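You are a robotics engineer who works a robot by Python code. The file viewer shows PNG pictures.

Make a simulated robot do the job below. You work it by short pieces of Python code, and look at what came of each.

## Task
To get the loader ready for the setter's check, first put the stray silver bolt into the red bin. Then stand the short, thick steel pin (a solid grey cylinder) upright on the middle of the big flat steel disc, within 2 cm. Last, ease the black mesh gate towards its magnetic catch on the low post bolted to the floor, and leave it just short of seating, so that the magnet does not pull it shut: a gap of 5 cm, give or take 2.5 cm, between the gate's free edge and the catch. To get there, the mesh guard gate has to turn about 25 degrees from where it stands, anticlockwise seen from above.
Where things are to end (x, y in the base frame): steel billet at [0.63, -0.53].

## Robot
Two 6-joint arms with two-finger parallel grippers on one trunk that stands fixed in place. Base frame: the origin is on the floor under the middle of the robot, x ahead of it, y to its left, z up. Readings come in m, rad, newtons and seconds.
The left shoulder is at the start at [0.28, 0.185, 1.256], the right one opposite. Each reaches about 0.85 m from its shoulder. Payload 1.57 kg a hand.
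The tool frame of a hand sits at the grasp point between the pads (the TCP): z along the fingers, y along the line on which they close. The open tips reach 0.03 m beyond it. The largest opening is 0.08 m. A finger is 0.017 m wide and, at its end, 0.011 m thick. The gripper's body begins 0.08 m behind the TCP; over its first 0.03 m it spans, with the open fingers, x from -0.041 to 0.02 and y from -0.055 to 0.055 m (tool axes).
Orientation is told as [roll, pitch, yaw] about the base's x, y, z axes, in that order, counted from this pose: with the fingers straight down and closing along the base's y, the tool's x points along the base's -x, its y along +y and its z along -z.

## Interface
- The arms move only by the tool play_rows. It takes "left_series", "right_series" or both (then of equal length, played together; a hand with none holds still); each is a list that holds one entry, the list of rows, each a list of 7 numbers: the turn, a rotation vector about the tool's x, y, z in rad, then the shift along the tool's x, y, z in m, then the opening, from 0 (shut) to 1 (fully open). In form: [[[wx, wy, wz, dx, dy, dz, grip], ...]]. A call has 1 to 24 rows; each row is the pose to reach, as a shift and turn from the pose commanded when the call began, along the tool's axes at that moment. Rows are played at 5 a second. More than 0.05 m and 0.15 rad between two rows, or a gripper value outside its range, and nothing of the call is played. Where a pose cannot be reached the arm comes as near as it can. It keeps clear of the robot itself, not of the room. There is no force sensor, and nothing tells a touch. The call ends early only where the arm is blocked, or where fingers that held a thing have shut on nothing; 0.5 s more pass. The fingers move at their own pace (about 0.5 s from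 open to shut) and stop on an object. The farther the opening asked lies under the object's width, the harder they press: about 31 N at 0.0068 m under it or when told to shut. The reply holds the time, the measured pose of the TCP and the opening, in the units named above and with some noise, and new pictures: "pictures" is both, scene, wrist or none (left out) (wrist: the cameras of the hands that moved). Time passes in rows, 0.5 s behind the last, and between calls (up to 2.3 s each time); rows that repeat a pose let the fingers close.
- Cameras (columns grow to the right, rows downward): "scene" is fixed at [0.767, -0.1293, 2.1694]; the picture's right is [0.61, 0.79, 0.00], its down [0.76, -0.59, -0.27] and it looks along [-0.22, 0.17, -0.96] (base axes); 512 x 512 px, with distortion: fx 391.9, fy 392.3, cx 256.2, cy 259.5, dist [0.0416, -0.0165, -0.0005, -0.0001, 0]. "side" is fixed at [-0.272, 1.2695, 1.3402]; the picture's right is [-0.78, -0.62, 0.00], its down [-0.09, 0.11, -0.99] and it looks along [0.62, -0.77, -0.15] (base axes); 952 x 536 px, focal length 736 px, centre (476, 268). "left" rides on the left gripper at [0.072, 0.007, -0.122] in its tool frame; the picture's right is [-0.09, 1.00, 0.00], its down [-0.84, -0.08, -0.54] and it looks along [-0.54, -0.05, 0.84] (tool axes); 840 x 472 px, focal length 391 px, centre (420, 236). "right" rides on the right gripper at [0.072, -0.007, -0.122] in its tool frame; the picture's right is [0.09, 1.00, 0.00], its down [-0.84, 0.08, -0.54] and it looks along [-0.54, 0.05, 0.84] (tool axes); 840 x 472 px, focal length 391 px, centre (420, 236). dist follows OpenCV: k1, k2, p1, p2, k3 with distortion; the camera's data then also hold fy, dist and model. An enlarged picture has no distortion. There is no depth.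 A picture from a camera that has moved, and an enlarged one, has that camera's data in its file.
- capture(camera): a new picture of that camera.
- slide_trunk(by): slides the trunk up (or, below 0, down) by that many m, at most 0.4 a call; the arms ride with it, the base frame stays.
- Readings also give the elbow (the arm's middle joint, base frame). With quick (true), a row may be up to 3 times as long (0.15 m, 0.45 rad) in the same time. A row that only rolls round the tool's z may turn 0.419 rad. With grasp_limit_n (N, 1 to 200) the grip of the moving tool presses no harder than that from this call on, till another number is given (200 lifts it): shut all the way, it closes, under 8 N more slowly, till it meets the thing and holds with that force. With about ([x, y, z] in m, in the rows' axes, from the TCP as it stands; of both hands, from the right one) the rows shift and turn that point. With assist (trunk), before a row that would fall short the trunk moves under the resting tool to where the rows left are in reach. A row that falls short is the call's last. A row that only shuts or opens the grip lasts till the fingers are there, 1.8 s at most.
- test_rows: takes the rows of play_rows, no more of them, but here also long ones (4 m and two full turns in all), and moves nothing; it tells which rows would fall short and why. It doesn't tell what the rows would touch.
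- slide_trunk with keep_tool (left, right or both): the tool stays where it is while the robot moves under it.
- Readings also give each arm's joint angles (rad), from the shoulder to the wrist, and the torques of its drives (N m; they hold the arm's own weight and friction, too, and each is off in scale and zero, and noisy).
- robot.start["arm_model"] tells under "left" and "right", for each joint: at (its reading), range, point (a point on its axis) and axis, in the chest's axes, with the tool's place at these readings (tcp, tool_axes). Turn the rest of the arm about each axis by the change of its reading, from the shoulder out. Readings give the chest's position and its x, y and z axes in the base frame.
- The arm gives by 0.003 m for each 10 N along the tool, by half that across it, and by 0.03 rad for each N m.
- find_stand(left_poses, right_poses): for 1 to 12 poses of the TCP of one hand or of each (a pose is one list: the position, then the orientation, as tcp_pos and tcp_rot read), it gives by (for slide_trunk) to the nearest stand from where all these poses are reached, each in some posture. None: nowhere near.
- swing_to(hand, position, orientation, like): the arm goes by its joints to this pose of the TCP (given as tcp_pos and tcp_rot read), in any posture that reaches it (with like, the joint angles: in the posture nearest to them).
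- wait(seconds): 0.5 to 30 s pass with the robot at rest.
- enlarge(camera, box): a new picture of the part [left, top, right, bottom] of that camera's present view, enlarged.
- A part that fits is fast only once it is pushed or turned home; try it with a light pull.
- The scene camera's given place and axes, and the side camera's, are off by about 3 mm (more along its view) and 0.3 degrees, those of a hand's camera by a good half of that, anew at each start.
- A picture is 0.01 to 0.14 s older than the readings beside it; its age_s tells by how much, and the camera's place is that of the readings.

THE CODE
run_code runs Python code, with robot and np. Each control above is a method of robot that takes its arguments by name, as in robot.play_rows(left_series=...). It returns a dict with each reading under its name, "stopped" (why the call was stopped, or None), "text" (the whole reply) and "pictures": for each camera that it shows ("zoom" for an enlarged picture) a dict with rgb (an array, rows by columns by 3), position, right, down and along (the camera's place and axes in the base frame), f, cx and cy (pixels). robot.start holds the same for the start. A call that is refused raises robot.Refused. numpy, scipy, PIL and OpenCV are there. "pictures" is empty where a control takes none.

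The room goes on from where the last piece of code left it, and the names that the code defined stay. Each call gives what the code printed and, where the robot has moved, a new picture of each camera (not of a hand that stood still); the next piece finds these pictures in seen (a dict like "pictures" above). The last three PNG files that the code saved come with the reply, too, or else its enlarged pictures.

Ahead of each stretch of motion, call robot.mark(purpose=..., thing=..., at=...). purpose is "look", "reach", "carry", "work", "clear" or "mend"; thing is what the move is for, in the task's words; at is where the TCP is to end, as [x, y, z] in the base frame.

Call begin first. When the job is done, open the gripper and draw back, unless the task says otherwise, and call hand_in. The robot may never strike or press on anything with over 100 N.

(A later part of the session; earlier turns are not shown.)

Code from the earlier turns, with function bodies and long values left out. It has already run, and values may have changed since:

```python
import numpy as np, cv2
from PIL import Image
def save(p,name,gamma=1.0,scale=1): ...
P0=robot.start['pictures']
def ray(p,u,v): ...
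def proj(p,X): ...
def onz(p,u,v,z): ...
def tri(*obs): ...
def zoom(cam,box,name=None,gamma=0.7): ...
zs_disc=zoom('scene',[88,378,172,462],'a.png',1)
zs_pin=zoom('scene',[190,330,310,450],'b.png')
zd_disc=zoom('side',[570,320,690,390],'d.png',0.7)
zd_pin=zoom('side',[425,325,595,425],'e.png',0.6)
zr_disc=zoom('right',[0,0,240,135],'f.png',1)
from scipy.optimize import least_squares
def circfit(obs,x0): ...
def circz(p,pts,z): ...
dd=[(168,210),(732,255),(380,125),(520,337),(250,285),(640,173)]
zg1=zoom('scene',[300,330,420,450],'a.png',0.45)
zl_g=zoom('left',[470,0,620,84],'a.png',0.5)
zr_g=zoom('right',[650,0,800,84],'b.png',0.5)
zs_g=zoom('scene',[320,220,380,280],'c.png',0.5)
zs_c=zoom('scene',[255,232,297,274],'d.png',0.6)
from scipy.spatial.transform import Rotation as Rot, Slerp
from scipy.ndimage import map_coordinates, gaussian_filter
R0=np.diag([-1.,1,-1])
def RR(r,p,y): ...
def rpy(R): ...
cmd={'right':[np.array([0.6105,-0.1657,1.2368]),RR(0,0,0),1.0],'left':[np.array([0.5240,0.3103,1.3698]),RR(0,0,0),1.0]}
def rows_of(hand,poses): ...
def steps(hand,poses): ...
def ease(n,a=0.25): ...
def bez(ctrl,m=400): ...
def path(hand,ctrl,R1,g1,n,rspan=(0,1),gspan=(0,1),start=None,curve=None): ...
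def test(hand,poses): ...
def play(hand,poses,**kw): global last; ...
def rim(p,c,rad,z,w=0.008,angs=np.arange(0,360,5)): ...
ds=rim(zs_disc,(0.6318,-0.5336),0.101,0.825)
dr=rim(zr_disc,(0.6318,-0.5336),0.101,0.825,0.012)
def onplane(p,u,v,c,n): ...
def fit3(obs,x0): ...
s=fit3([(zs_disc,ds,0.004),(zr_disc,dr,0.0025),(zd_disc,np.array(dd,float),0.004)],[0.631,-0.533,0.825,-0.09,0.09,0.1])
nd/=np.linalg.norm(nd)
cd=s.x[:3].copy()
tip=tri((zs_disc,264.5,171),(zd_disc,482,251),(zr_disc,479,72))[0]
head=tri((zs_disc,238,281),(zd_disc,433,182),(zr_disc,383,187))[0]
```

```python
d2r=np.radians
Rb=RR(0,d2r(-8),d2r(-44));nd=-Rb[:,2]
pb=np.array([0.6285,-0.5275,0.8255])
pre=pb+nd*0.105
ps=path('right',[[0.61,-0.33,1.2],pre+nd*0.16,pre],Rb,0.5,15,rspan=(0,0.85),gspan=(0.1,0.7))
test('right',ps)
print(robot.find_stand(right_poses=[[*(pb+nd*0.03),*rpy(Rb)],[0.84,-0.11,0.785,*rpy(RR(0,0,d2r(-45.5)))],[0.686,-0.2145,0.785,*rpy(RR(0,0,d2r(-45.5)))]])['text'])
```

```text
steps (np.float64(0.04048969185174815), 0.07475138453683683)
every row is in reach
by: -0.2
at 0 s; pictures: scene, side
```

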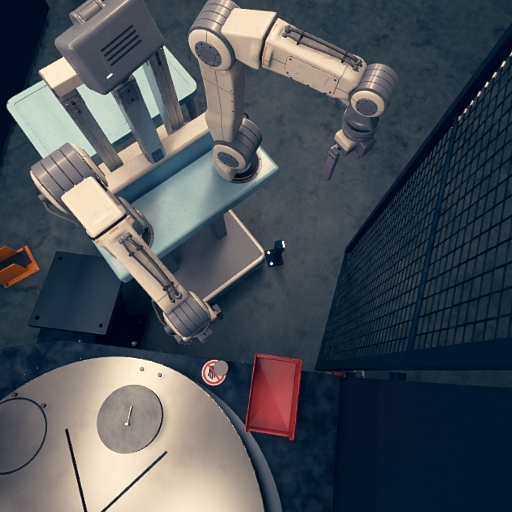

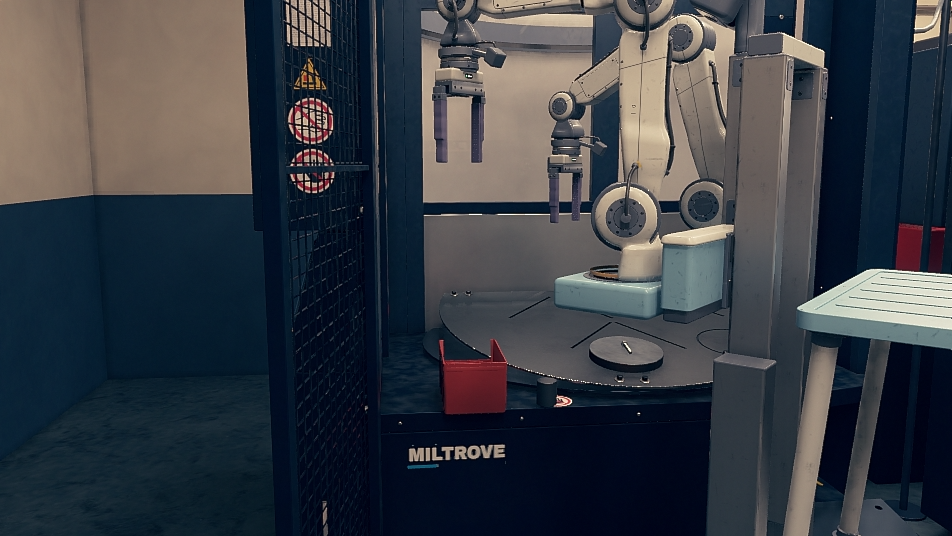

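```python
AM=robot.start['arm_model'];chest=np.array([0.28,0,1.2555])
def fk(hand,q,ch=None):
    m=AM[hand];R=np.eye(3);t=np.zeros(3);pts=[]
    for i in range(7):
        p=np.array(m['point'][i]);a=np.array(m['axis'][i]);pts.append(R@p+t)
        if np.linalg.norm(a)<0.5: continue
        Ri=Rot.from_rotvec(a/np.linalg.norm(a)*(q[i]-m['at'][i])).as_matrix()
        t=R@(p-Ri@p)+t;R=R@Ri
    ch=chest if ch is None else ch
    return R@np.array(m['tcp'])+t+ch,R@np.array(m['tool_axes']).T,np.array(pts)+ch
def ik(hand,p,R,q0,ch=None):
    rg=np.array(AM[hand]['range']);idx=[0,1,3,4,5,6]
    def full(x):
        q=np.zeros(7);q[idx]=x;return q
    def res(x):
        P,Q,_=fk(hand,full(x),ch);return np.r_[P-p,0.2*Rot.from_matrix(Q.T@R).as_rotvec()]
    s=least_squares(res,np.clip(np.array(q0)[idx],rg[idx,0]+1e-4,rg[idx,1]-1e-4),bounds=(rg[idx,0],rg[idx,1]))
    return full(s.x),np.linalg.norm(s.fun)
q0=AM['right']['at']
for p,R in [(pb+nd*0.03,Rb),([0.84,-0.11,0.785],RR(0,0,d2r(-45.5))),([0.845,-0.115,0.785],RR(0,d2r(-8),d2r(-45.5))),([0.686,-0.2145,0.785],RR(0,0,d2r(-45.5)))]:
    print(ik('right',np.array(p),R,q0));test('right',[[p,R,0.5]])
```

```text
(array([ 0.7773,  1.2066,  0.    ,  1.5841,  0.0059,  0.2114, -0.015 ]), np.float64(2.6860022173817168e-12))
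steps (np.float64(0.5240670682509299), 0.7799146618825085)
every row is in reach
(array([-0.133 ,  1.7224,  0.    ,  0.5497,  0.    ,  0.8696,  0.9271]), np.float64(5.535420828531447e-10))
steps (np.float64(0.50979994115339), 0.7941248096574199)
every row is in reach
(array([-0.1683,  1.6468,  0.    ,  0.7381, -0.1815,  0.6849,  1.0991]), np.float64(3.6637551708627857e-09))
steps (np.float64(0.5115505644606405), 0.8056636567731872)
every row is in reach
(array([ 0.0726,  1.3504,  0.    ,  1.641 , -0.    ,  0.1504,  0.7215]), np.float64(7.217575004771106e-10))
steps (np.float64(0.46065706333453726), 0.7941248096574199)
every row is in reach
at 0 s; pictures: scene, side
```

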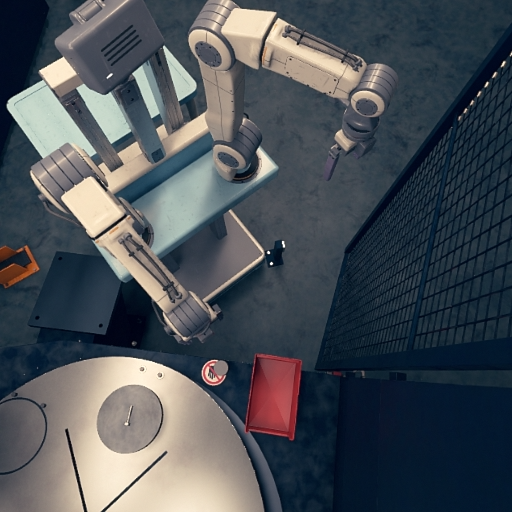

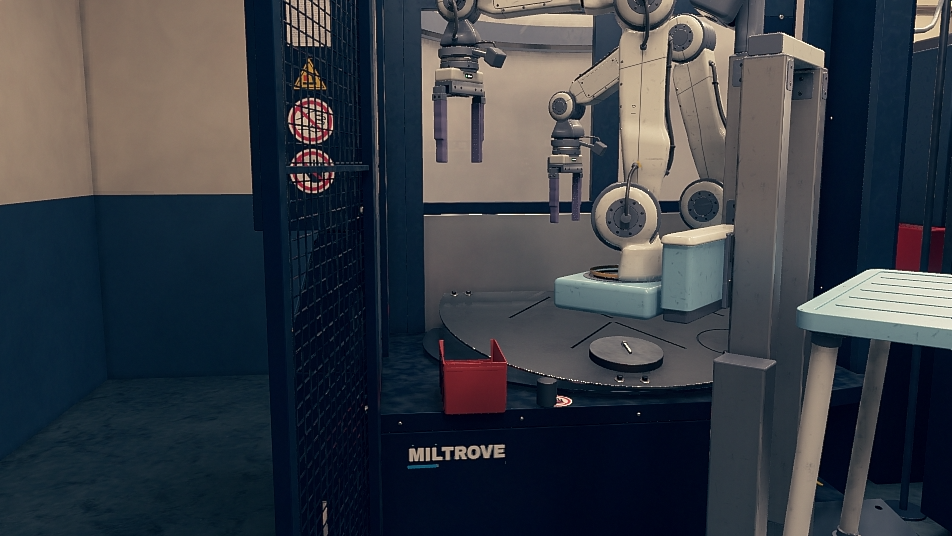

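```python
robot.mark(purpose='reach',thing='stray silver bolt',at=(pb+nd*0.032).tolist())
r=play('right',ps)
zr2=zoom('right',[280,50,560,208],'a.png',0.8)
```

```text
stopped: None
time_s: 3.6
left_tcp_pos: [0.5244, 0.31, 1.3696]
left_tcp_rot: [0.0, 0.001, 0.001]
left_width: 0.0796
left_joint angles: [0.475, -0.164, 0.0, 1.826, 0.0, 1.482, -0.475]
left_joint torques: [0.01, -3.72, -0.13, -7.19, -0.03, 0.05, 0.0]
left_elbow: [0.2609, 0.176, 1.5875]
right_tcp_pos: [0.6178, -0.5156, 0.9296]
right_tcp_rot: [0.003, -0.138, -0.771]
right_width: 0.04
right_joint angles: [0.777, 0.991, 0.0, 1.745, 0.009, 0.269, -0.014]
right_joint torques: [0.62, -20.19, 0.24, -3.01, -0.02, -0.22, 0.16]
right_elbow: [0.4896, -0.391, 1.4073]
right joints allow a turn about the tool's z of: [2.967, -2.967]
trunk travel left (down, up): [-0.851, 0.139]
chest position: [0.2792, 0.0004, 1.2546]
chest axes: [[1.0, 0.0, -0.0001], [0.0, 1.0, 0.0], [0.0001, 0.0, 1.0]]
at 4 s; pictures: scene, right, side, a.png
```

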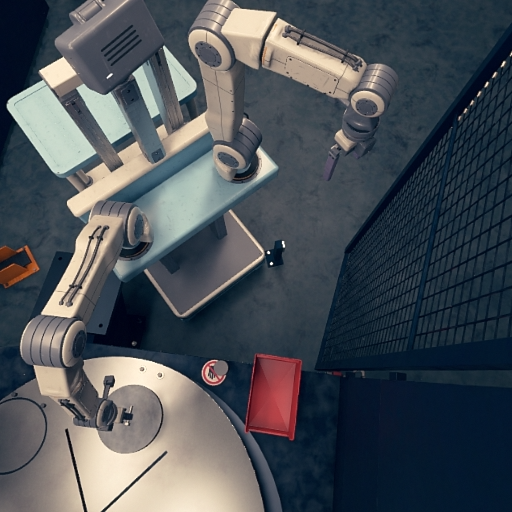

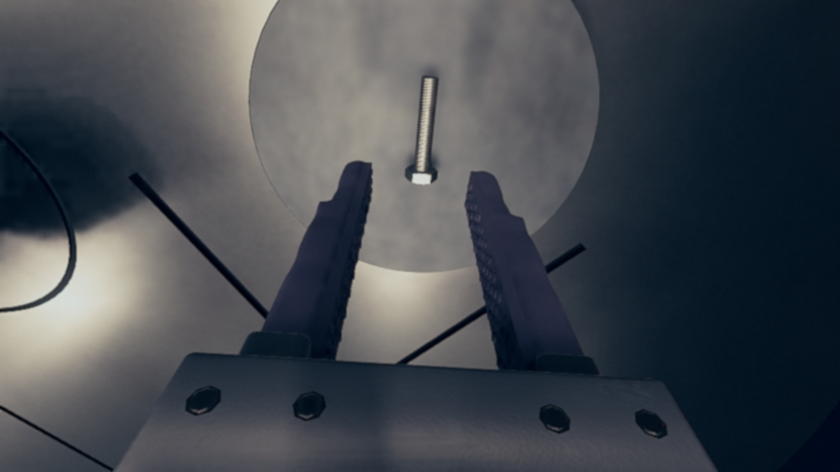

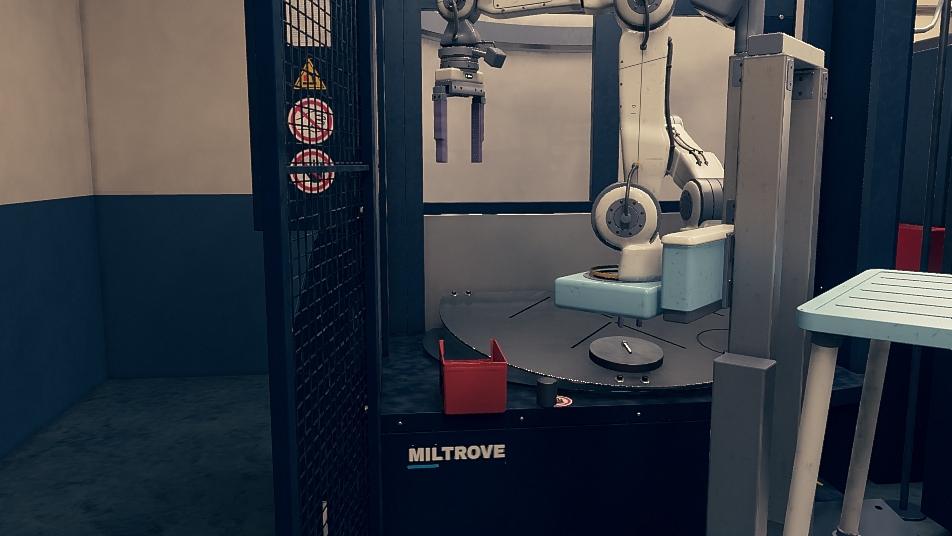

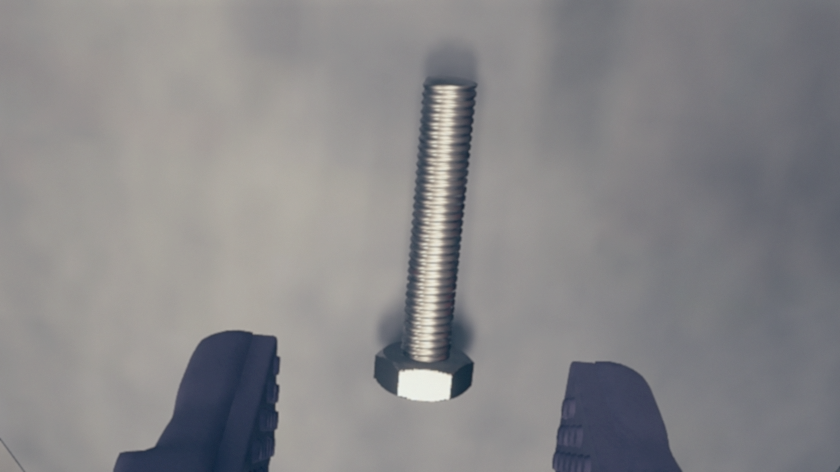

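```python
pr2=seen['right']
print('tip',tri((zr2,450,84),(zr_disc,479,72)),tri((zr2,450,84),(zr_disc,479,72),(zs_disc,264.5,171),(zd_disc,482,251)))
print('head flat',tri((zr2,424.5,385),(zr_disc,369,187)))
dr2=[(249,100),(275,3),(262,168),(300,230),(420,272),(380,267),(560,212),(599,100),(574,4),(590,158)]
dr2=rim(pr2,(0.6312,-0.529),0.1,0.825,0.02,np.arange(0,360,4))
def rim3(p,c,n,rad,w=0.006,angs=np.arange(0,360,4),th=10):
    g=gaussian_filter(p['rgb'].astype(float).mean(2),0.7);out=[]
    e1=np.cross(n,[0,1,0]);e1/=np.linalg.norm(e1);e2=np.cross(n,e1)
    for a in np.radians(angs):
        rs=np.linspace(rad-w,rad+w,121);X=c+np.outer(rs,np.cos(a)*e1+np.sin(a)*e2);uv=proj(p,X)
        if uv.min()<2 or uv[:,0].max()>g.shape[1]-3 or uv[:,1].max()>g.shape[0]-3: continue
        v=map_coordinates(g,[uv[:,1],uv[:,0]],order=1)
        if np.median(v[:15])<65: continue
        d=np.abs(v-np.median(v[:15]));i=np.argmax(d>th)
        if i>15: out.append(uv[i])
    return out
cd=np.array([0.6305,-0.530,0.827])
dr2=rim3(pr2,cd,nd,0.1);dr=rim3(zr_disc,cd,nd,0.1);ds=rim3(zs_disc,cd,nd,0.1)
s=fit3([(zs_disc,ds,0.004),(zr_disc,dr,0.0025),(zd_disc,np.array(dd,float),0.004),(pr2,dr2,0.004)],[0.631,-0.53,0.827,-0.09,0.09,0.1])
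print(s.x,np.sort(np.abs(s.fun))[-10:],len(dr2),len(dr),len(ds))
im=pr2['rgb'].copy()
for u,v in dr2: cv2.circle(im,(int(round(u)),int(round(v))),1,(255,0,0),-1)
Image.fromarray(im).save('a.png')
zd2=zoom('side',[580,310,680,366],'b.png',0.7)
tp=np.array(last['right_tcp_pos'])
print(proj(zd2,[tp+Rb@[0,0.0255,0.03],tp+Rb@[0,-0.0255,0.03]]))
```

```text
tip (array([ 0.6052, -0.5008,  0.8346]), [0.0002, 0.0002]) (array([ 0.6071, -0.5051,  0.8258]), [0.0025, 0.0014, 0.0032, 0.0024])
head flat (array([ 0.6406, -0.5347,  0.8548]), [0.0005, 0.0005])
[ 0.6315 -0.5276  0.8304 -0.0992  0.0955  0.0995 -0.0021  0.0018 -0.0011
 -0.0022 -0.0014  0.0025  0.0042 -0.0063] [0.8087 0.8283 0.8815 0.8932 0.9829 0.985  1.0208 1.0415 1.5833 7.618 ] 43 55 90
[[390.4585 137.4924]
 [563.1624 132.4235]]
at 4 s; pictures: a.png, b.png
```

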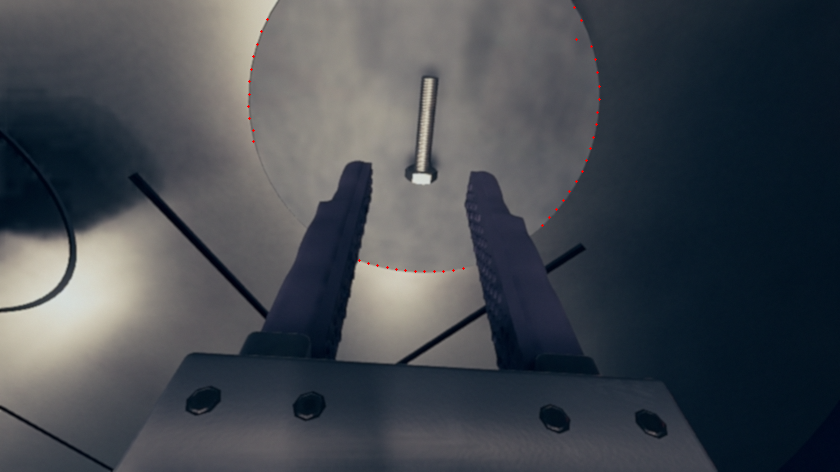

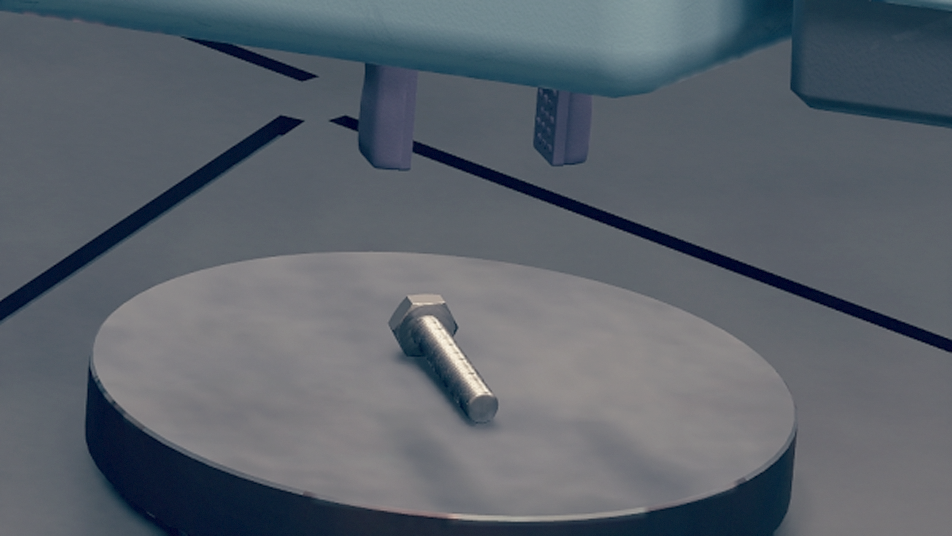

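```python
off=np.array([-3.5,23.5])/zd2['f']
def corr(p,off):
    q=dict(p);q['cx']=p['cx']+off[0]*p['f'];q['cy']=p['cy']+off[1]*p['f'];return q
side_off=off
tip=tri((zr2,450,84),(zr_disc,479,72),(corr(zd2,off),483,408));print(tip)
hf=tri((zr2,424.5,385),(zr_disc,369,187),(corr(zd2,off),426,298));print(hf)
s=fit3([(zs_disc,ds,0.004),(zr_disc,dr,0.0025),(corr(zd_disc,off),np.array(dd,float),0.0004),(pr2,dr2,0.006)],[0.631,-0.53,0.827,-0.09,0.09,0.1])
print(s.x);cd=s.x[:3].copy()
print((tip[0]-cd)@nd,(hf[0]-cd)@nd)
print('tool frame',Rb.T@(tip[0]-tp),Rb.T@(hf[0]-tp),Rb.T@(cd-tp))
print(tp,cmd['right'][0])
print(proj(zr2,[tp+Rb@[0.0085,0.02,0.03],tp+Rb@[0.0085,-0.02,0.03]]))
```

```text
(array([ 0.6059, -0.5012,  0.8329]), [0.0, 0.0009, 0.0008])
(array([ 0.6418, -0.5356,  0.8526]), [0.0006, 0.001, 0.0011])
[ 0.6327 -0.5275  0.8317 -0.0999  0.096   0.0994 -0.0024  0.0008 -0.0001
 -0.0052 -0.0003 -0.0001  0.0004 -0.0122]
0.006333931534526367 0.018990361312248818
tool frame [0.0318 0.002  0.0932] [-0.0201  0.0023  0.0805] [-0.0052  0.0018  0.0995]
[ 0.6178 -0.5156  0.9296] [ 0.618  -0.5173  0.9295]
[[570.9014 362.4187]
 [284.737  339.0048]]
at 4 s; pictures: none, as the robot has not moved
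```

```python
g=cmd['right'][0]+Rb@[0,0.0016,0.067]
ps=path('right',[g],Rb,0.42,6)+[[g,Rb,0.0]]
robot.mark(purpose='reach',thing='stray silver bolt',at=g.tolist())
r=play('right',ps)
z=zoom('side',[580,310,680,366],'b.png',0.7)
```

```text
stopped: None
time_s: 5.7
left_tcp_pos: [0.5243, 0.31, 1.3696]
left_tcp_rot: [0.0, 0.001, 0.001]
left_width: 0.0796
left_joint angles: [0.475, -0.164, 0.0, 1.826, 0.0, 1.482, -0.475]
left_joint torques: [0.12, -3.74, -0.18, -7.17, 0.0, 0.04, -0.01]
left_elbow: [0.2609, 0.176, 1.5875]
right_tcp_pos: [0.6271, -0.5209, 0.8631]
right_tcp_rot: [0.001, -0.135, -0.773]
right_width: 0.0084
right_joint angles: [0.771, 1.182, 0.0, 1.599, 0.007, 0.223, -0.007]
right_joint torques: [0.88, -22.32, 0.19, -2.34, 0.0, -0.17, 0.13]
right_elbow: [0.5063, -0.4073, 1.3481]
right joints allow a turn about the tool's z of: [2.967, -2.967]
trunk travel left (down, up): [-0.851, 0.139]
chest position: [0.2792, 0.0005, 1.2547]
chest axes: [[1.0, 0.0, -0.0001], [0.0, 1.0, 0.0], [0.0001, 0.0, 1.0]]
at 6 s; pictures: scene, right, side, b.png
```

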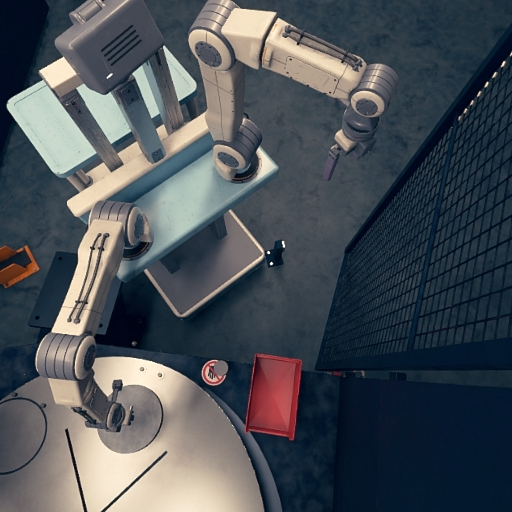

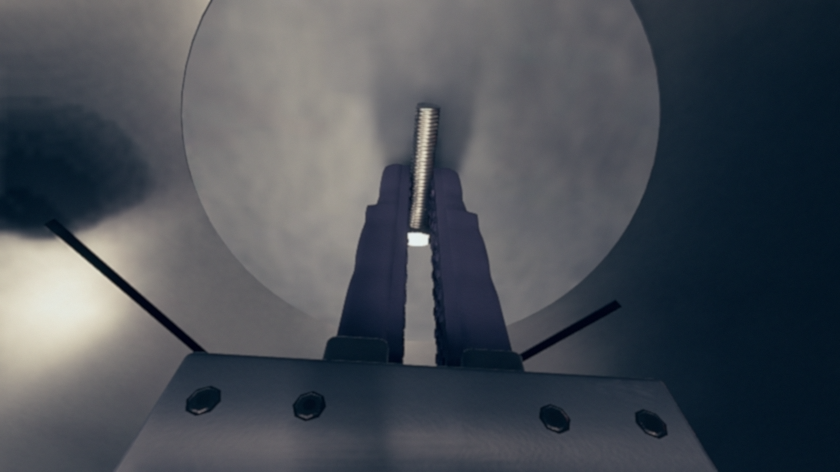

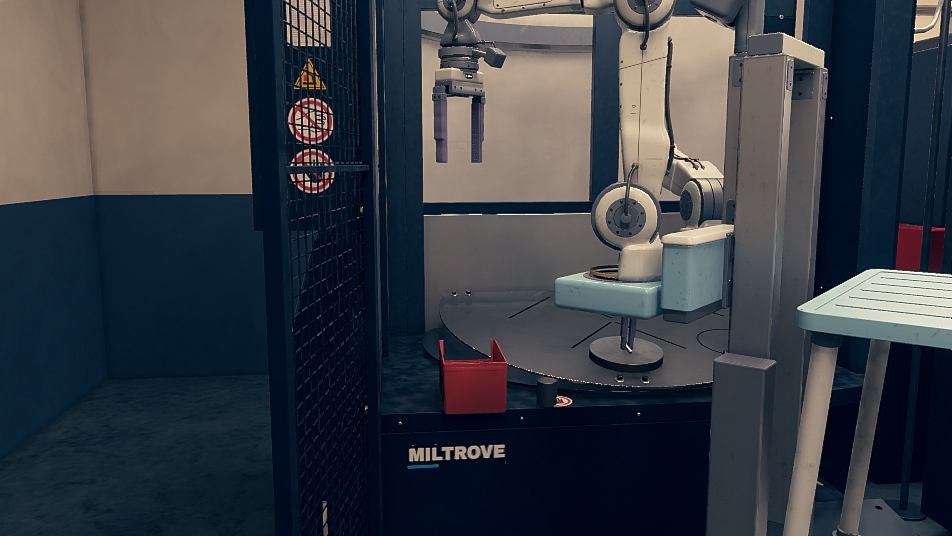

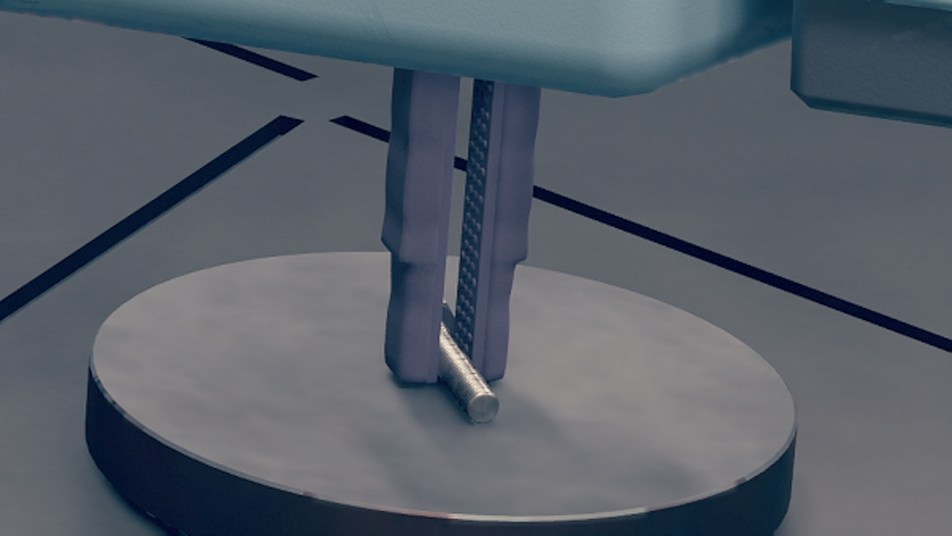

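```python
for a,b,c in [((281,104),(458,198),(744,252)),((441,467),(97,84),(644,487)),((235,436),(393,75),(543,400))]:
    print('bin',tri((zs_pin,*a),(corr(zd_pin,side_off),*b),(P0['right'],c[0]/1.6,c[1]/1.6)))
Rbin=RR(0,d2r(-2),d2r(-45.5))
ab=np.array([0.843,-0.113,0.925])
ps=path('right',[g+nd*0.16,[0.83,-0.13,1.07],ab],Rbin,0.0,16,rspan=(0.1,0.7))
print(np.array([p[0] for p in ps]));print(steps('right',ps))
robot.mark(purpose='carry',thing='stray silver bolt',at=[0.847,-0.117,0.782])
r=play('right',ps)
```

```text
bin (array([ 0.7235, -0.0963,  0.8739]), [0.0006, 0.0012, 0.0007])
bin (array([ 0.9917, -0.16  ,  0.8712]), [0.0005, 0.0014, 0.0017])
bin (array([ 0.8864, -0.2632,  0.8732]), [0.0009, 0.0006, 0.0004])
[[ 0.6252 -0.5215  0.8714]
 [ 0.6257 -0.5146  0.8941]
 [ 0.632  -0.4963  0.9237]
 [ 0.6449 -0.4674  0.951 ]
 [ 0.6615 -0.4338  0.9721]
 [ 0.68   -0.3984  0.9878]
 [ 0.6996 -0.3619  0.9993]
 [ 0.72   -0.3248  1.0069]
 [ 0.7409 -0.2874  1.0109]
 [ 0.762  -0.25    1.0111]
 [ 0.7833 -0.213   1.0069]
 [ 0.8043 -0.1769  0.9969]
 [ 0.8235 -0.1444  0.979 ]
 [ 0.8367 -0.1227  0.9545]
 [ 0.842  -0.1144  0.9331]
 [ 0.843  -0.113   0.925 ]]
(np.float64(0.042984386392453715), 0.01374018308588146)
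stopped: None
time_s: 9.5
left_tcp_pos: [0.5243, 0.3101, 1.3696]
left_tcp_rot: [0.0, 0.001, 0.001]
left_width: 0.0796
left_joint angles: [0.475, -0.164, 0.0, 1.826, 0.0, 1.482, -0.475]
left_joint torques: [0.12, -3.41, -0.19, -7.22, 0.02, 0.05, 0.0]
left_elbow: [0.2609, 0.176, 1.5875]
right_tcp_pos: [0.8427, -0.1126, 0.9243]
right_tcp_rot: [0.002, -0.035, -0.792]
right_width: 0.0085
right_joint angles: [-0.138, 1.264, 0.0, 1.051, -0.037, 0.806, 0.955]
right_joint torques: [0.77, -24.38, 0.2, -4.77, 0.04, -0.06, 0.11]
right_elbow: [0.6035, -0.1404, 1.3246]
right joints allow a turn about the tool's z of: [1.92, -3.84]
trunk travel left (down, up): [-0.851, 0.139]
chest position: [0.2792, 0.0006, 1.2546]
chest axes: [[1.0, 0.0, -0.0001], [0.0, 1.0, 0.0], [0.0001, 0.0, 1.0]]
at 9 s; pictures: scene, right, side
```

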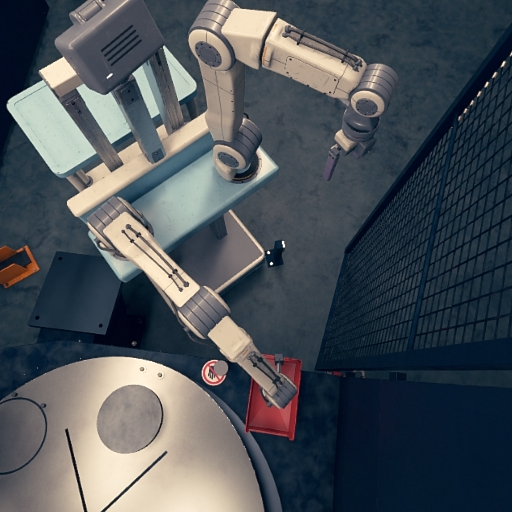

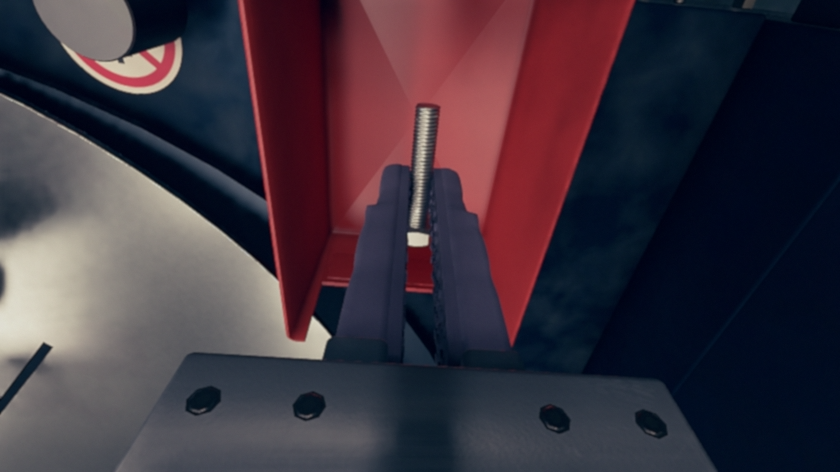

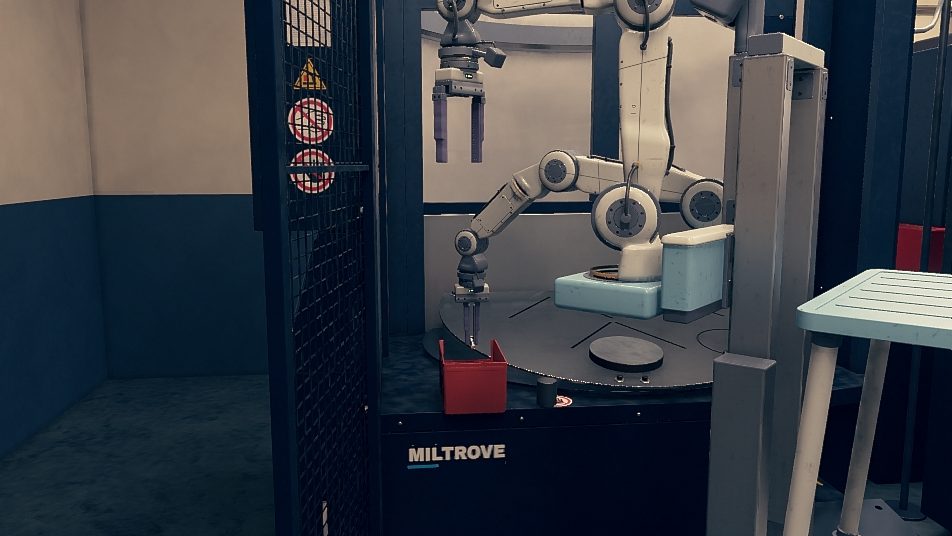

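```python
pr3=seen['right']
print(tri((pr3,331,231),(zs_pin,253,405)),tri((pr3,290,340),(zs_pin,235,436)))
lo=np.array([0.8465,-0.1165,0.787])
ps=path('right',[lo],Rbin,0.0,8)+[[lo,Rbin,0.36]]
print(steps('right',ps),ik('right',lo,Rbin,last['right_joint angles']))
r=play('right',ps)
```

```text
(array([ 0.8859, -0.2525,  0.7528]), [0.0021, 0.0021]) (array([ 0.8865, -0.2642,  0.8698]), [0.0002, 0.0002])
(np.float64(0.021093595790263885), 6.727628238659481e-17) (array([-0.1312,  1.7196,  0.    ,  0.5486, -0.037 ,  0.8529,  0.9494]), np.float64(4.661285084414072e-10))
stopped: None
time_s: 11.8
left_tcp_pos: [0.5244, 0.3101, 1.3695]
left_tcp_rot: [0.0, 0.001, 0.001]
left_width: 0.0796
left_joint angles: [0.475, -0.164, 0.0, 1.826, 0.0, 1.482, -0.475]
left_joint torques: [0.08, -3.67, -0.15, -7.16, -0.01, 0.07, -0.01]
left_elbow: [0.2609, 0.176, 1.5875]
right_tcp_pos: [0.8451, -0.1167, 0.7852]
right_tcp_rot: [-0.002, -0.032, -0.791]
right_width: 0.0285
right_joint angles: [-0.131, 1.731, 0.0, 0.527, -0.035, 0.866, 0.946]
right_joint torques: [1.05, -25.22, 0.16, -4.43, 0.03, -0.05, 0.06]
right_elbow: [0.5974, -0.143, 1.1663]
right joints allow a turn about the tool's z of: [1.92, -3.84]
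trunk travel left (down, up): [-0.851, 0.139]
chest position: [0.2792, 0.0005, 1.2546]
chest axes: [[1.0, 0.0, -0.0001], [0.0, 1.0, 0.0], [0.0001, 0.0, 1.0]]
at 12 s; pictures: scene, right, side
```

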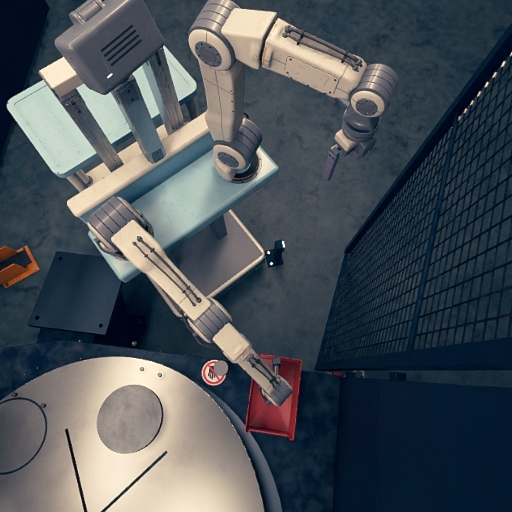

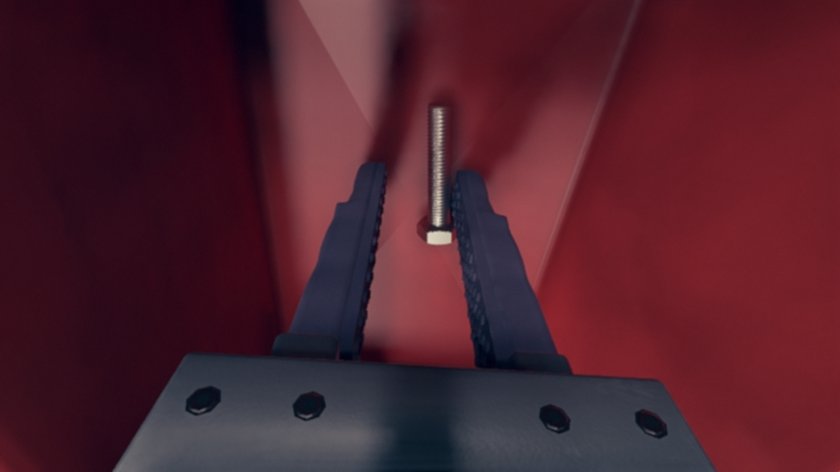

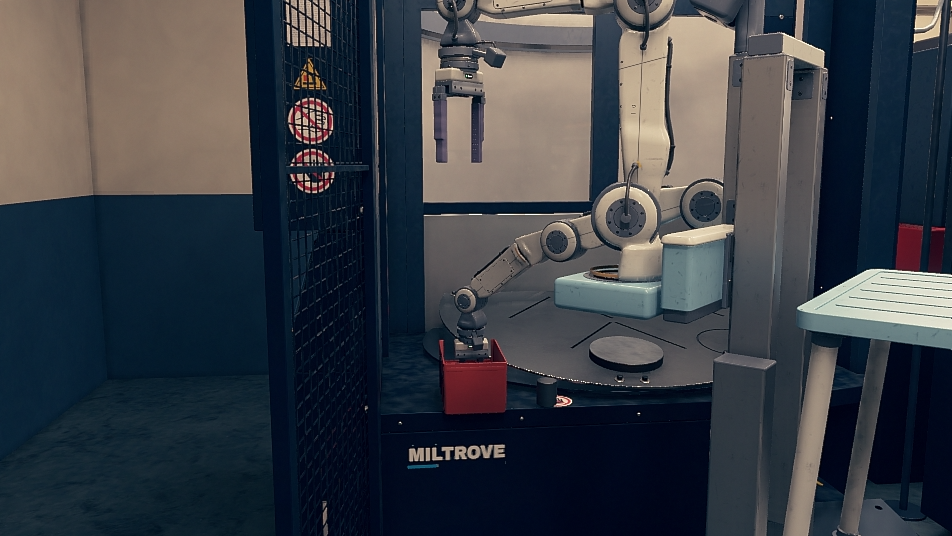

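```python
Rp=RR(0,0,d2r(-44.5))
pp=np.array([0.686,-0.2145,0.885]);up=np.array([0.8445,-0.1145,0.89])
C=np.vstack([bez([lo,up],100)[:-1],bez([up,up+[0,0,0.09],pp+[0,0,0.105],pp])])
ps=path('right',None,Rp,1.0,14,rspan=(0.3,0.9),gspan=(0.4,0.85),curve=C)
for p,R,gg in ps: print(p,round(gg,2),round(((0.8576-p[0])+(-0.128-p[1]))*0.7071,3))
print(steps('right',ps))
robot.mark(purpose='reach',thing='short, thick steel pin',at=[0.686,-0.2145,0.79])
r=play('right',ps)
```

```text
[ 0.8464 -0.1164  0.7941] 0.36 -0.0
[ 0.846  -0.116   0.8141] 0.36 -0.0
[ 0.8454 -0.1154  0.8428] 0.36 -0.0
[ 0.8448 -0.1148  0.8749] 0.36 -0.0
[ 0.8425 -0.1158  0.9068] 0.36 0.002
[ 0.8283 -0.1247  0.9338] 0.38 0.018
[ 0.8055 -0.1391  0.951 ] 0.5 0.045
[ 0.7793 -0.1557  0.9594] 0.63 0.075
[ 0.7521 -0.1728  0.9599] 0.75 0.106
[ 0.7258 -0.1894  0.9523] 0.88 0.137
[ 0.7031 -0.2037  0.9352] 1.0 0.163
[ 0.6899 -0.2121  0.9114] 1.0 0.178
[ 0.6862 -0.2143  0.892 ] 1.0 0.182
[ 0.686  -0.2145  0.885 ] 1.0 0.183
(np.float64(0.03210067278654373), 0.0056775506158028306)
stopped: None
time_s: 15.0
left_tcp_pos: [0.5244, 0.31, 1.3696]
left_tcp_rot: [0.0, 0.001, 0.001]
left_width: 0.0796
left_joint angles: [0.475, -0.166, 0.0, 1.826, 0.0, 1.482, -0.475]
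left_joint torques: [0.05, -3.77, -0.12, -7.16, -0.01, 0.05, 0.0]
left_elbow: [0.2609, 0.176, 1.5875]
right_tcp_pos: [0.6862, -0.2151, 0.8862]
right_tcp_rot: [0.002, 0.004, -0.774]
right_width: 0.08
right_joint angles: [0.077, 1.061, 0.0, 1.843, 0.014, 0.239, 0.686]
right_joint torques: [0.92, -19.57, 0.23, -2.09, -0.01, -0.03, 0.16]
right_elbow: [0.5823, -0.2083, 1.3831]
right joints allow a turn about the tool's z of: [2.269, -3.665]
trunk travel left (down, up): [-0.851, 0.139]
chest position: [0.2792, 0.0005, 1.2546]
chest axes: [[1.0, 0.0, -0.0001], [0.0, 1.0, 0.0], [0.0001, 0.0, 1.0]]
at 15 s; pictures: scene, right, side
```

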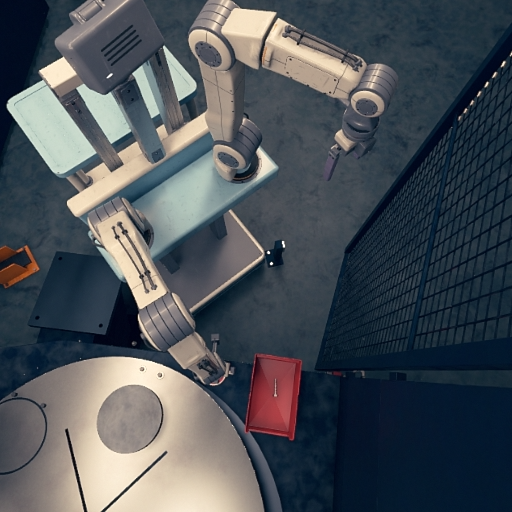

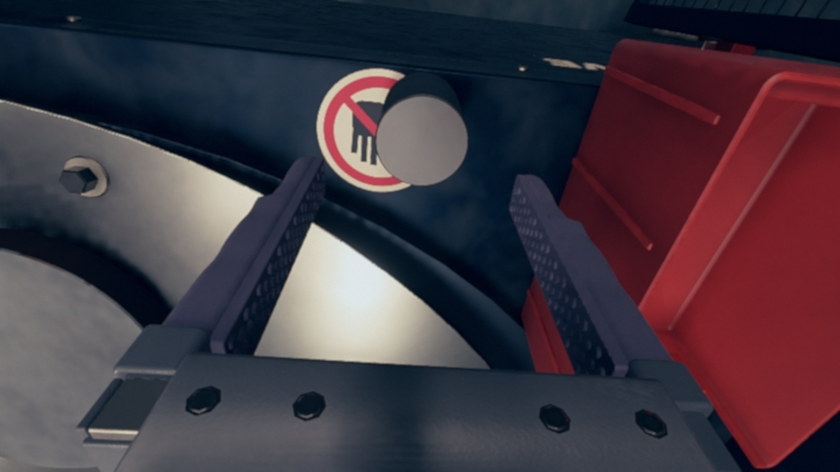

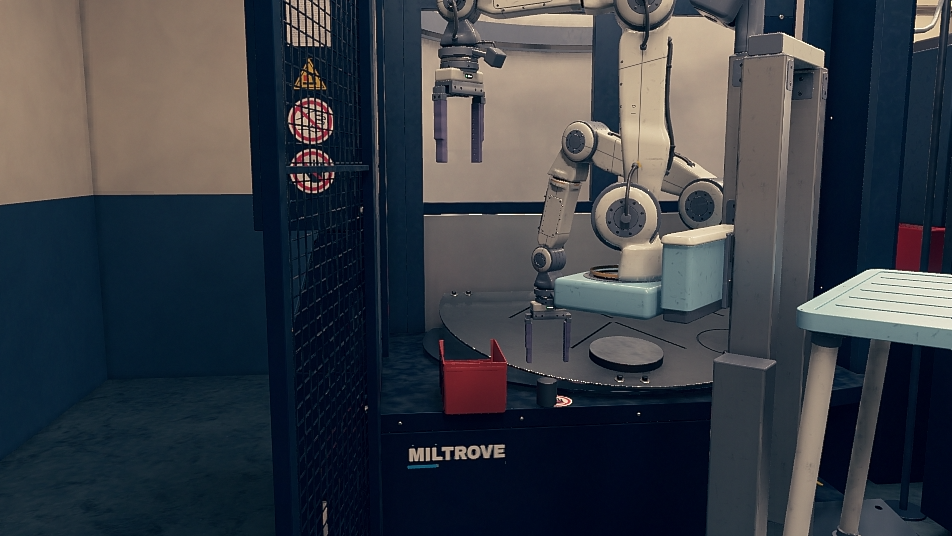

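```python
zr4=zoom('right',[290,55,550,201],'a.png',0.7)
zd4=zoom('side',[480,340,620,419],'b.png',0.6)
tp=np.array(last['right_tcp_pos'])
print(proj(corr(zd4,side_off),[tp+Rp@[0,0.0455,0.03],tp+Rp@[0,-0.0455,0.03]]))
```

```text
[[338.2148 149.813 ]
 [584.6729 141.7599]]
at 15 s; pictures: a.png, b.png
```

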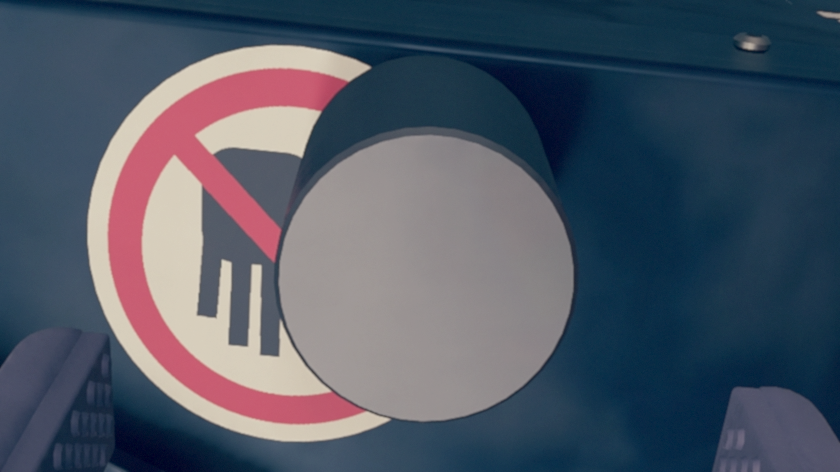

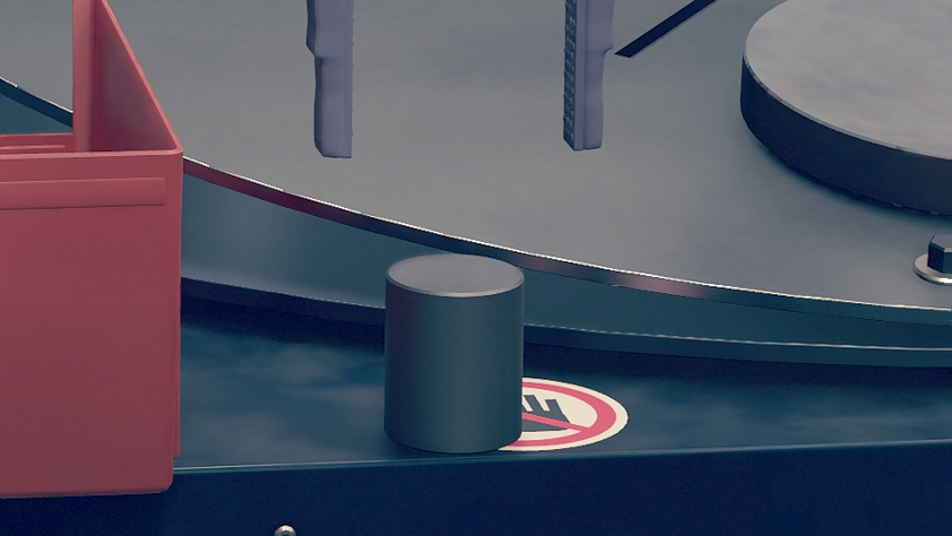

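```python
zc=corr(zd4,side_off+np.array([-3.5,4.5])/zd4['f'])
X=tri((zr4,425.5,284),(zc,455,273));print(X, Rp.T@(X[0]-tp))
for z in (0.804,0.807,0.81):print(z,circz(zr4,[(279,278),(573,278),(424,421),(429,134)],z))
o,d=ray(zc,454,430);t=np.linalg.norm(X[0][:2]-o[:2])/np.linalg.norm(d[:2]);print(o+t*d)
```

```text
(array([ 0.6858, -0.2127,  0.8109]), [0.0005, 0.0005]) [0.002  0.0014 0.0753]
0.804 (array([ 0.6885, -0.2142,  0.0245]), np.float64(6.595514767895536e-05))
0.807 (array([ 0.6877, -0.2135,  0.0242]), np.float64(6.4986169017716e-05))
0.81 (array([ 0.6868, -0.2129,  0.0238]), np.float64(6.401719037030587e-05))
[ 0.685  -0.2132  0.7517]
at 15 s; pictures: none, as the robot has not moved
```

```python
gp=np.array([0.6862,-0.2132,0.791])
ps=path('right',[gp],Rp,0.9,6,gspan=(0.5,1))+[[gp,Rp,0.0]]
robot.mark(purpose='reach',thing='short, thick steel pin',at=gp.tolist())
r=play('right',ps)
zd5=zoom('side',[480,340,620,419],'b.png',0.6)
zs5=zoom('scene',[88,378,172,462],'a.png',1)
```

```text
stopped: None
time_s: 17.5
left_tcp_pos: [0.5243, 0.3101, 1.3696]
left_tcp_rot: [0.0, 0.001, 0.001]
left_width: 0.0796
left_joint angles: [0.475, -0.164, 0.0, 1.826, 0.0, 1.482, -0.475]
left_joint torques: [0.11, -3.8, -0.15, -7.16, -0.01, 0.06, -0.01]
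left_elbow: [0.2609, 0.176, 1.5875]
right_tcp_pos: [0.6867, -0.2118, 0.7904]
right_tcp_rot: [-0.001, -0.002, -0.778]
right_width: 0.0495
right_joint angles: [0.065, 1.335, 0.0, 1.655, -0.01, 0.152, 0.721]
right_joint torques: [0.76, -21.12, 0.13, -1.32, 0.05, -0.17, 0.1]
right_elbow: [0.6087, -0.2054, 1.2999]
right joints allow a turn about the tool's z of: [2.269, -3.665]
trunk travel left (down, up): [-0.851, 0.139]
chest position: [0.2792, 0.0005, 1.2546]
chest axes: [[1.0, 0.0, -0.0001], [0.0, 1.0, 0.0], [0.0001, 0.0, 1.0]]
at 18 s; pictures: scene, right, side, b.png, a.png
```

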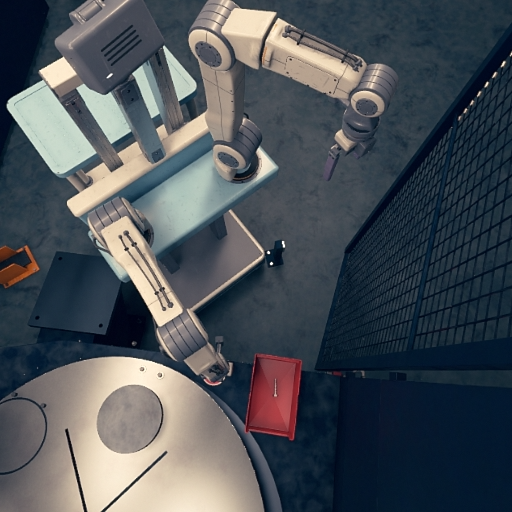

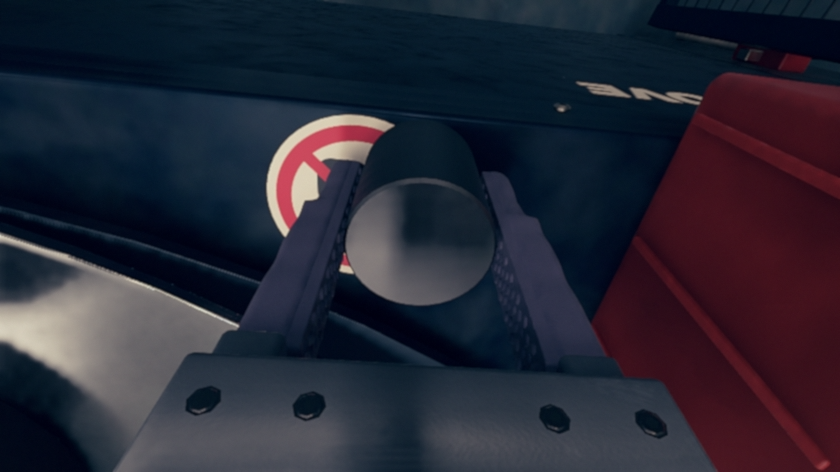

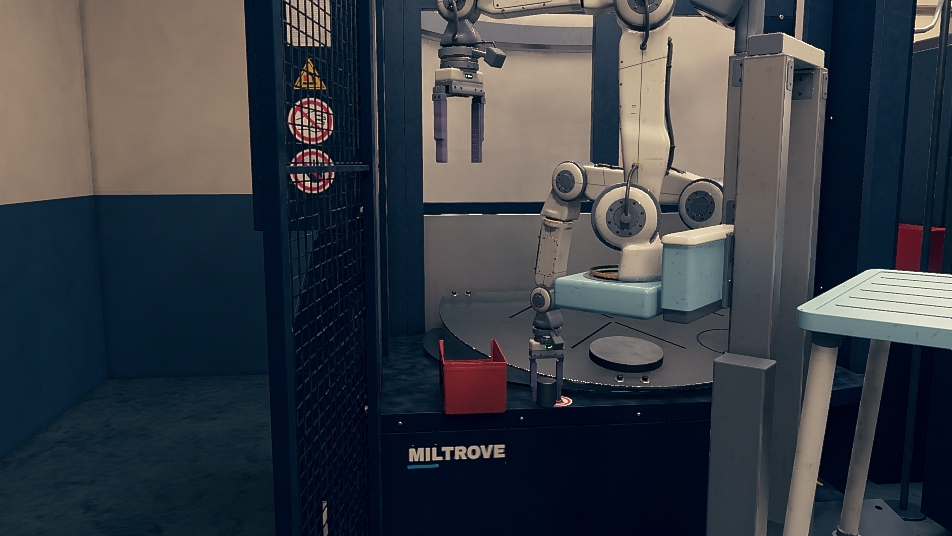

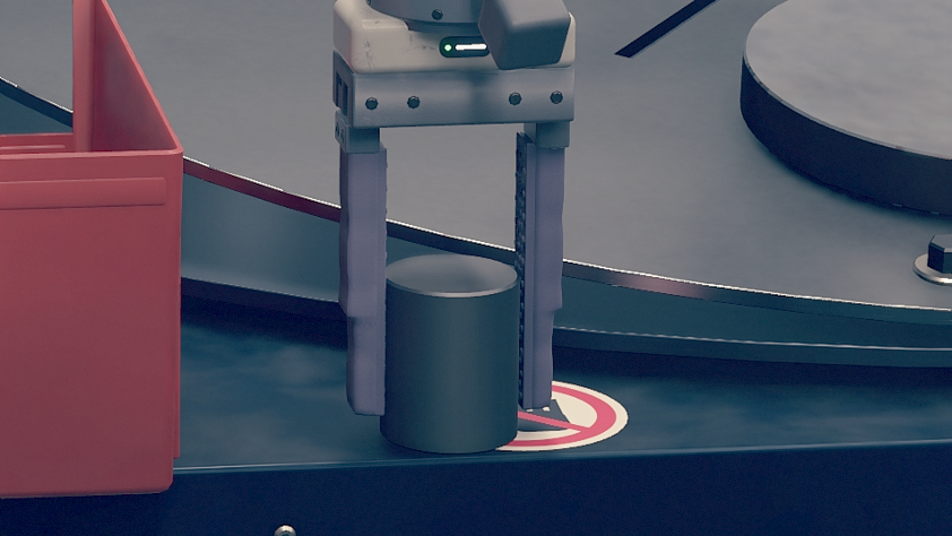

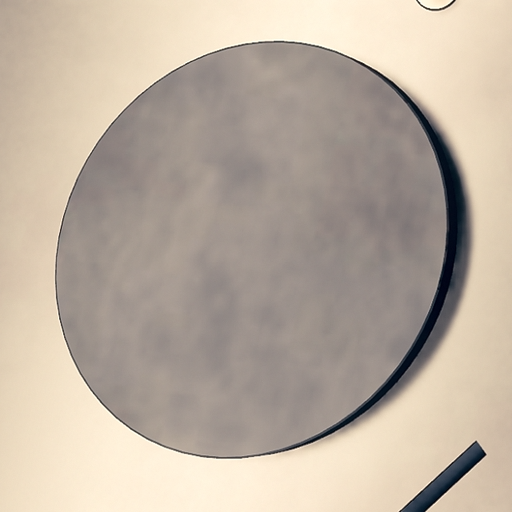

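```python
cd=np.array([0.6322,-0.5285,0.8317])
pl=cd+nd*0.0405
ab=pl+nd*0.018
ps=path('right',[gp+[0,0,0.17],pl+nd*0.13,ab],Rb,0.0,18,rspan=(0.4,0.92))
print(np.array([p[0] for p in ps]));print(steps('right',ps))
robot.mark(purpose='carry',thing='short, thick steel pin',at=pl.tolist())
r=play('right',ps)
zd6=zoom('side',[580,310,680,366],'b.png',0.7)
```

```text
[[ 0.6862 -0.2133  0.7961]
 [ 0.6859 -0.2146  0.8105]
 [ 0.6847 -0.2195  0.832 ]
 [ 0.6822 -0.2303  0.8568]
 [ 0.6783 -0.2469  0.8802]
 [ 0.6736 -0.2674  0.9001]
 [ 0.6683 -0.2907  0.9166]
 [ 0.6626 -0.3159  0.9297]
 [ 0.6567 -0.3425  0.9398]
 [ 0.6508 -0.37    0.947 ]
 [ 0.6448 -0.3981  0.9511]
 [ 0.6391 -0.4266  0.9519]
 [ 0.6336 -0.4549  0.9487]
 [ 0.6289 -0.4821  0.9403]
 [ 0.6259 -0.5047  0.9258]
 [ 0.6252 -0.5178  0.9082]
 [ 0.6259 -0.5222  0.8945]
 [ 0.6263 -0.5228  0.8896]]
(np.float64(0.029027985084548003), 0.01826497376014942)
stopped: None
time_s: 21.7
left_tcp_pos: [0.5247, 0.3097, 1.3695]
left_tcp_rot: [0.0, 0.001, 0.001]
left_width: 0.0796
left_joint angles: [0.475, -0.164, 0.0, 1.826, 0.0, 1.482, -0.475]
left_joint torques: [0.08, -3.69, -0.15, -7.11, -0.03, 0.05, 0.0]
left_elbow: [0.2609, 0.176, 1.5875]
right_tcp_pos: [0.6248, -0.5225, 0.8897]
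right_tcp_rot: [0.002, -0.139, -0.768]
right_width: 0.0495
right_joint angles: [0.777, 1.112, 0.0, 1.648, 0.01, 0.243, -0.019]
right_joint torques: [0.81, -26.94, 0.18, -4.68, 0.01, -0.4, 0.12]
right_elbow: [0.5032, -0.4016, 1.3662]
right joints allow a turn about the tool's z of: [2.967, -2.967]
trunk travel left (down, up): [-0.851, 0.139]
chest position: [0.2795, 0.0002, 1.2546]
chest axes: [[1.0, 0.0, -0.0003], [0.0, 1.0, 0.0003], [0.0003, -0.0003, 1.0]]
at 22 s; pictures: scene, right, side, b.png
```

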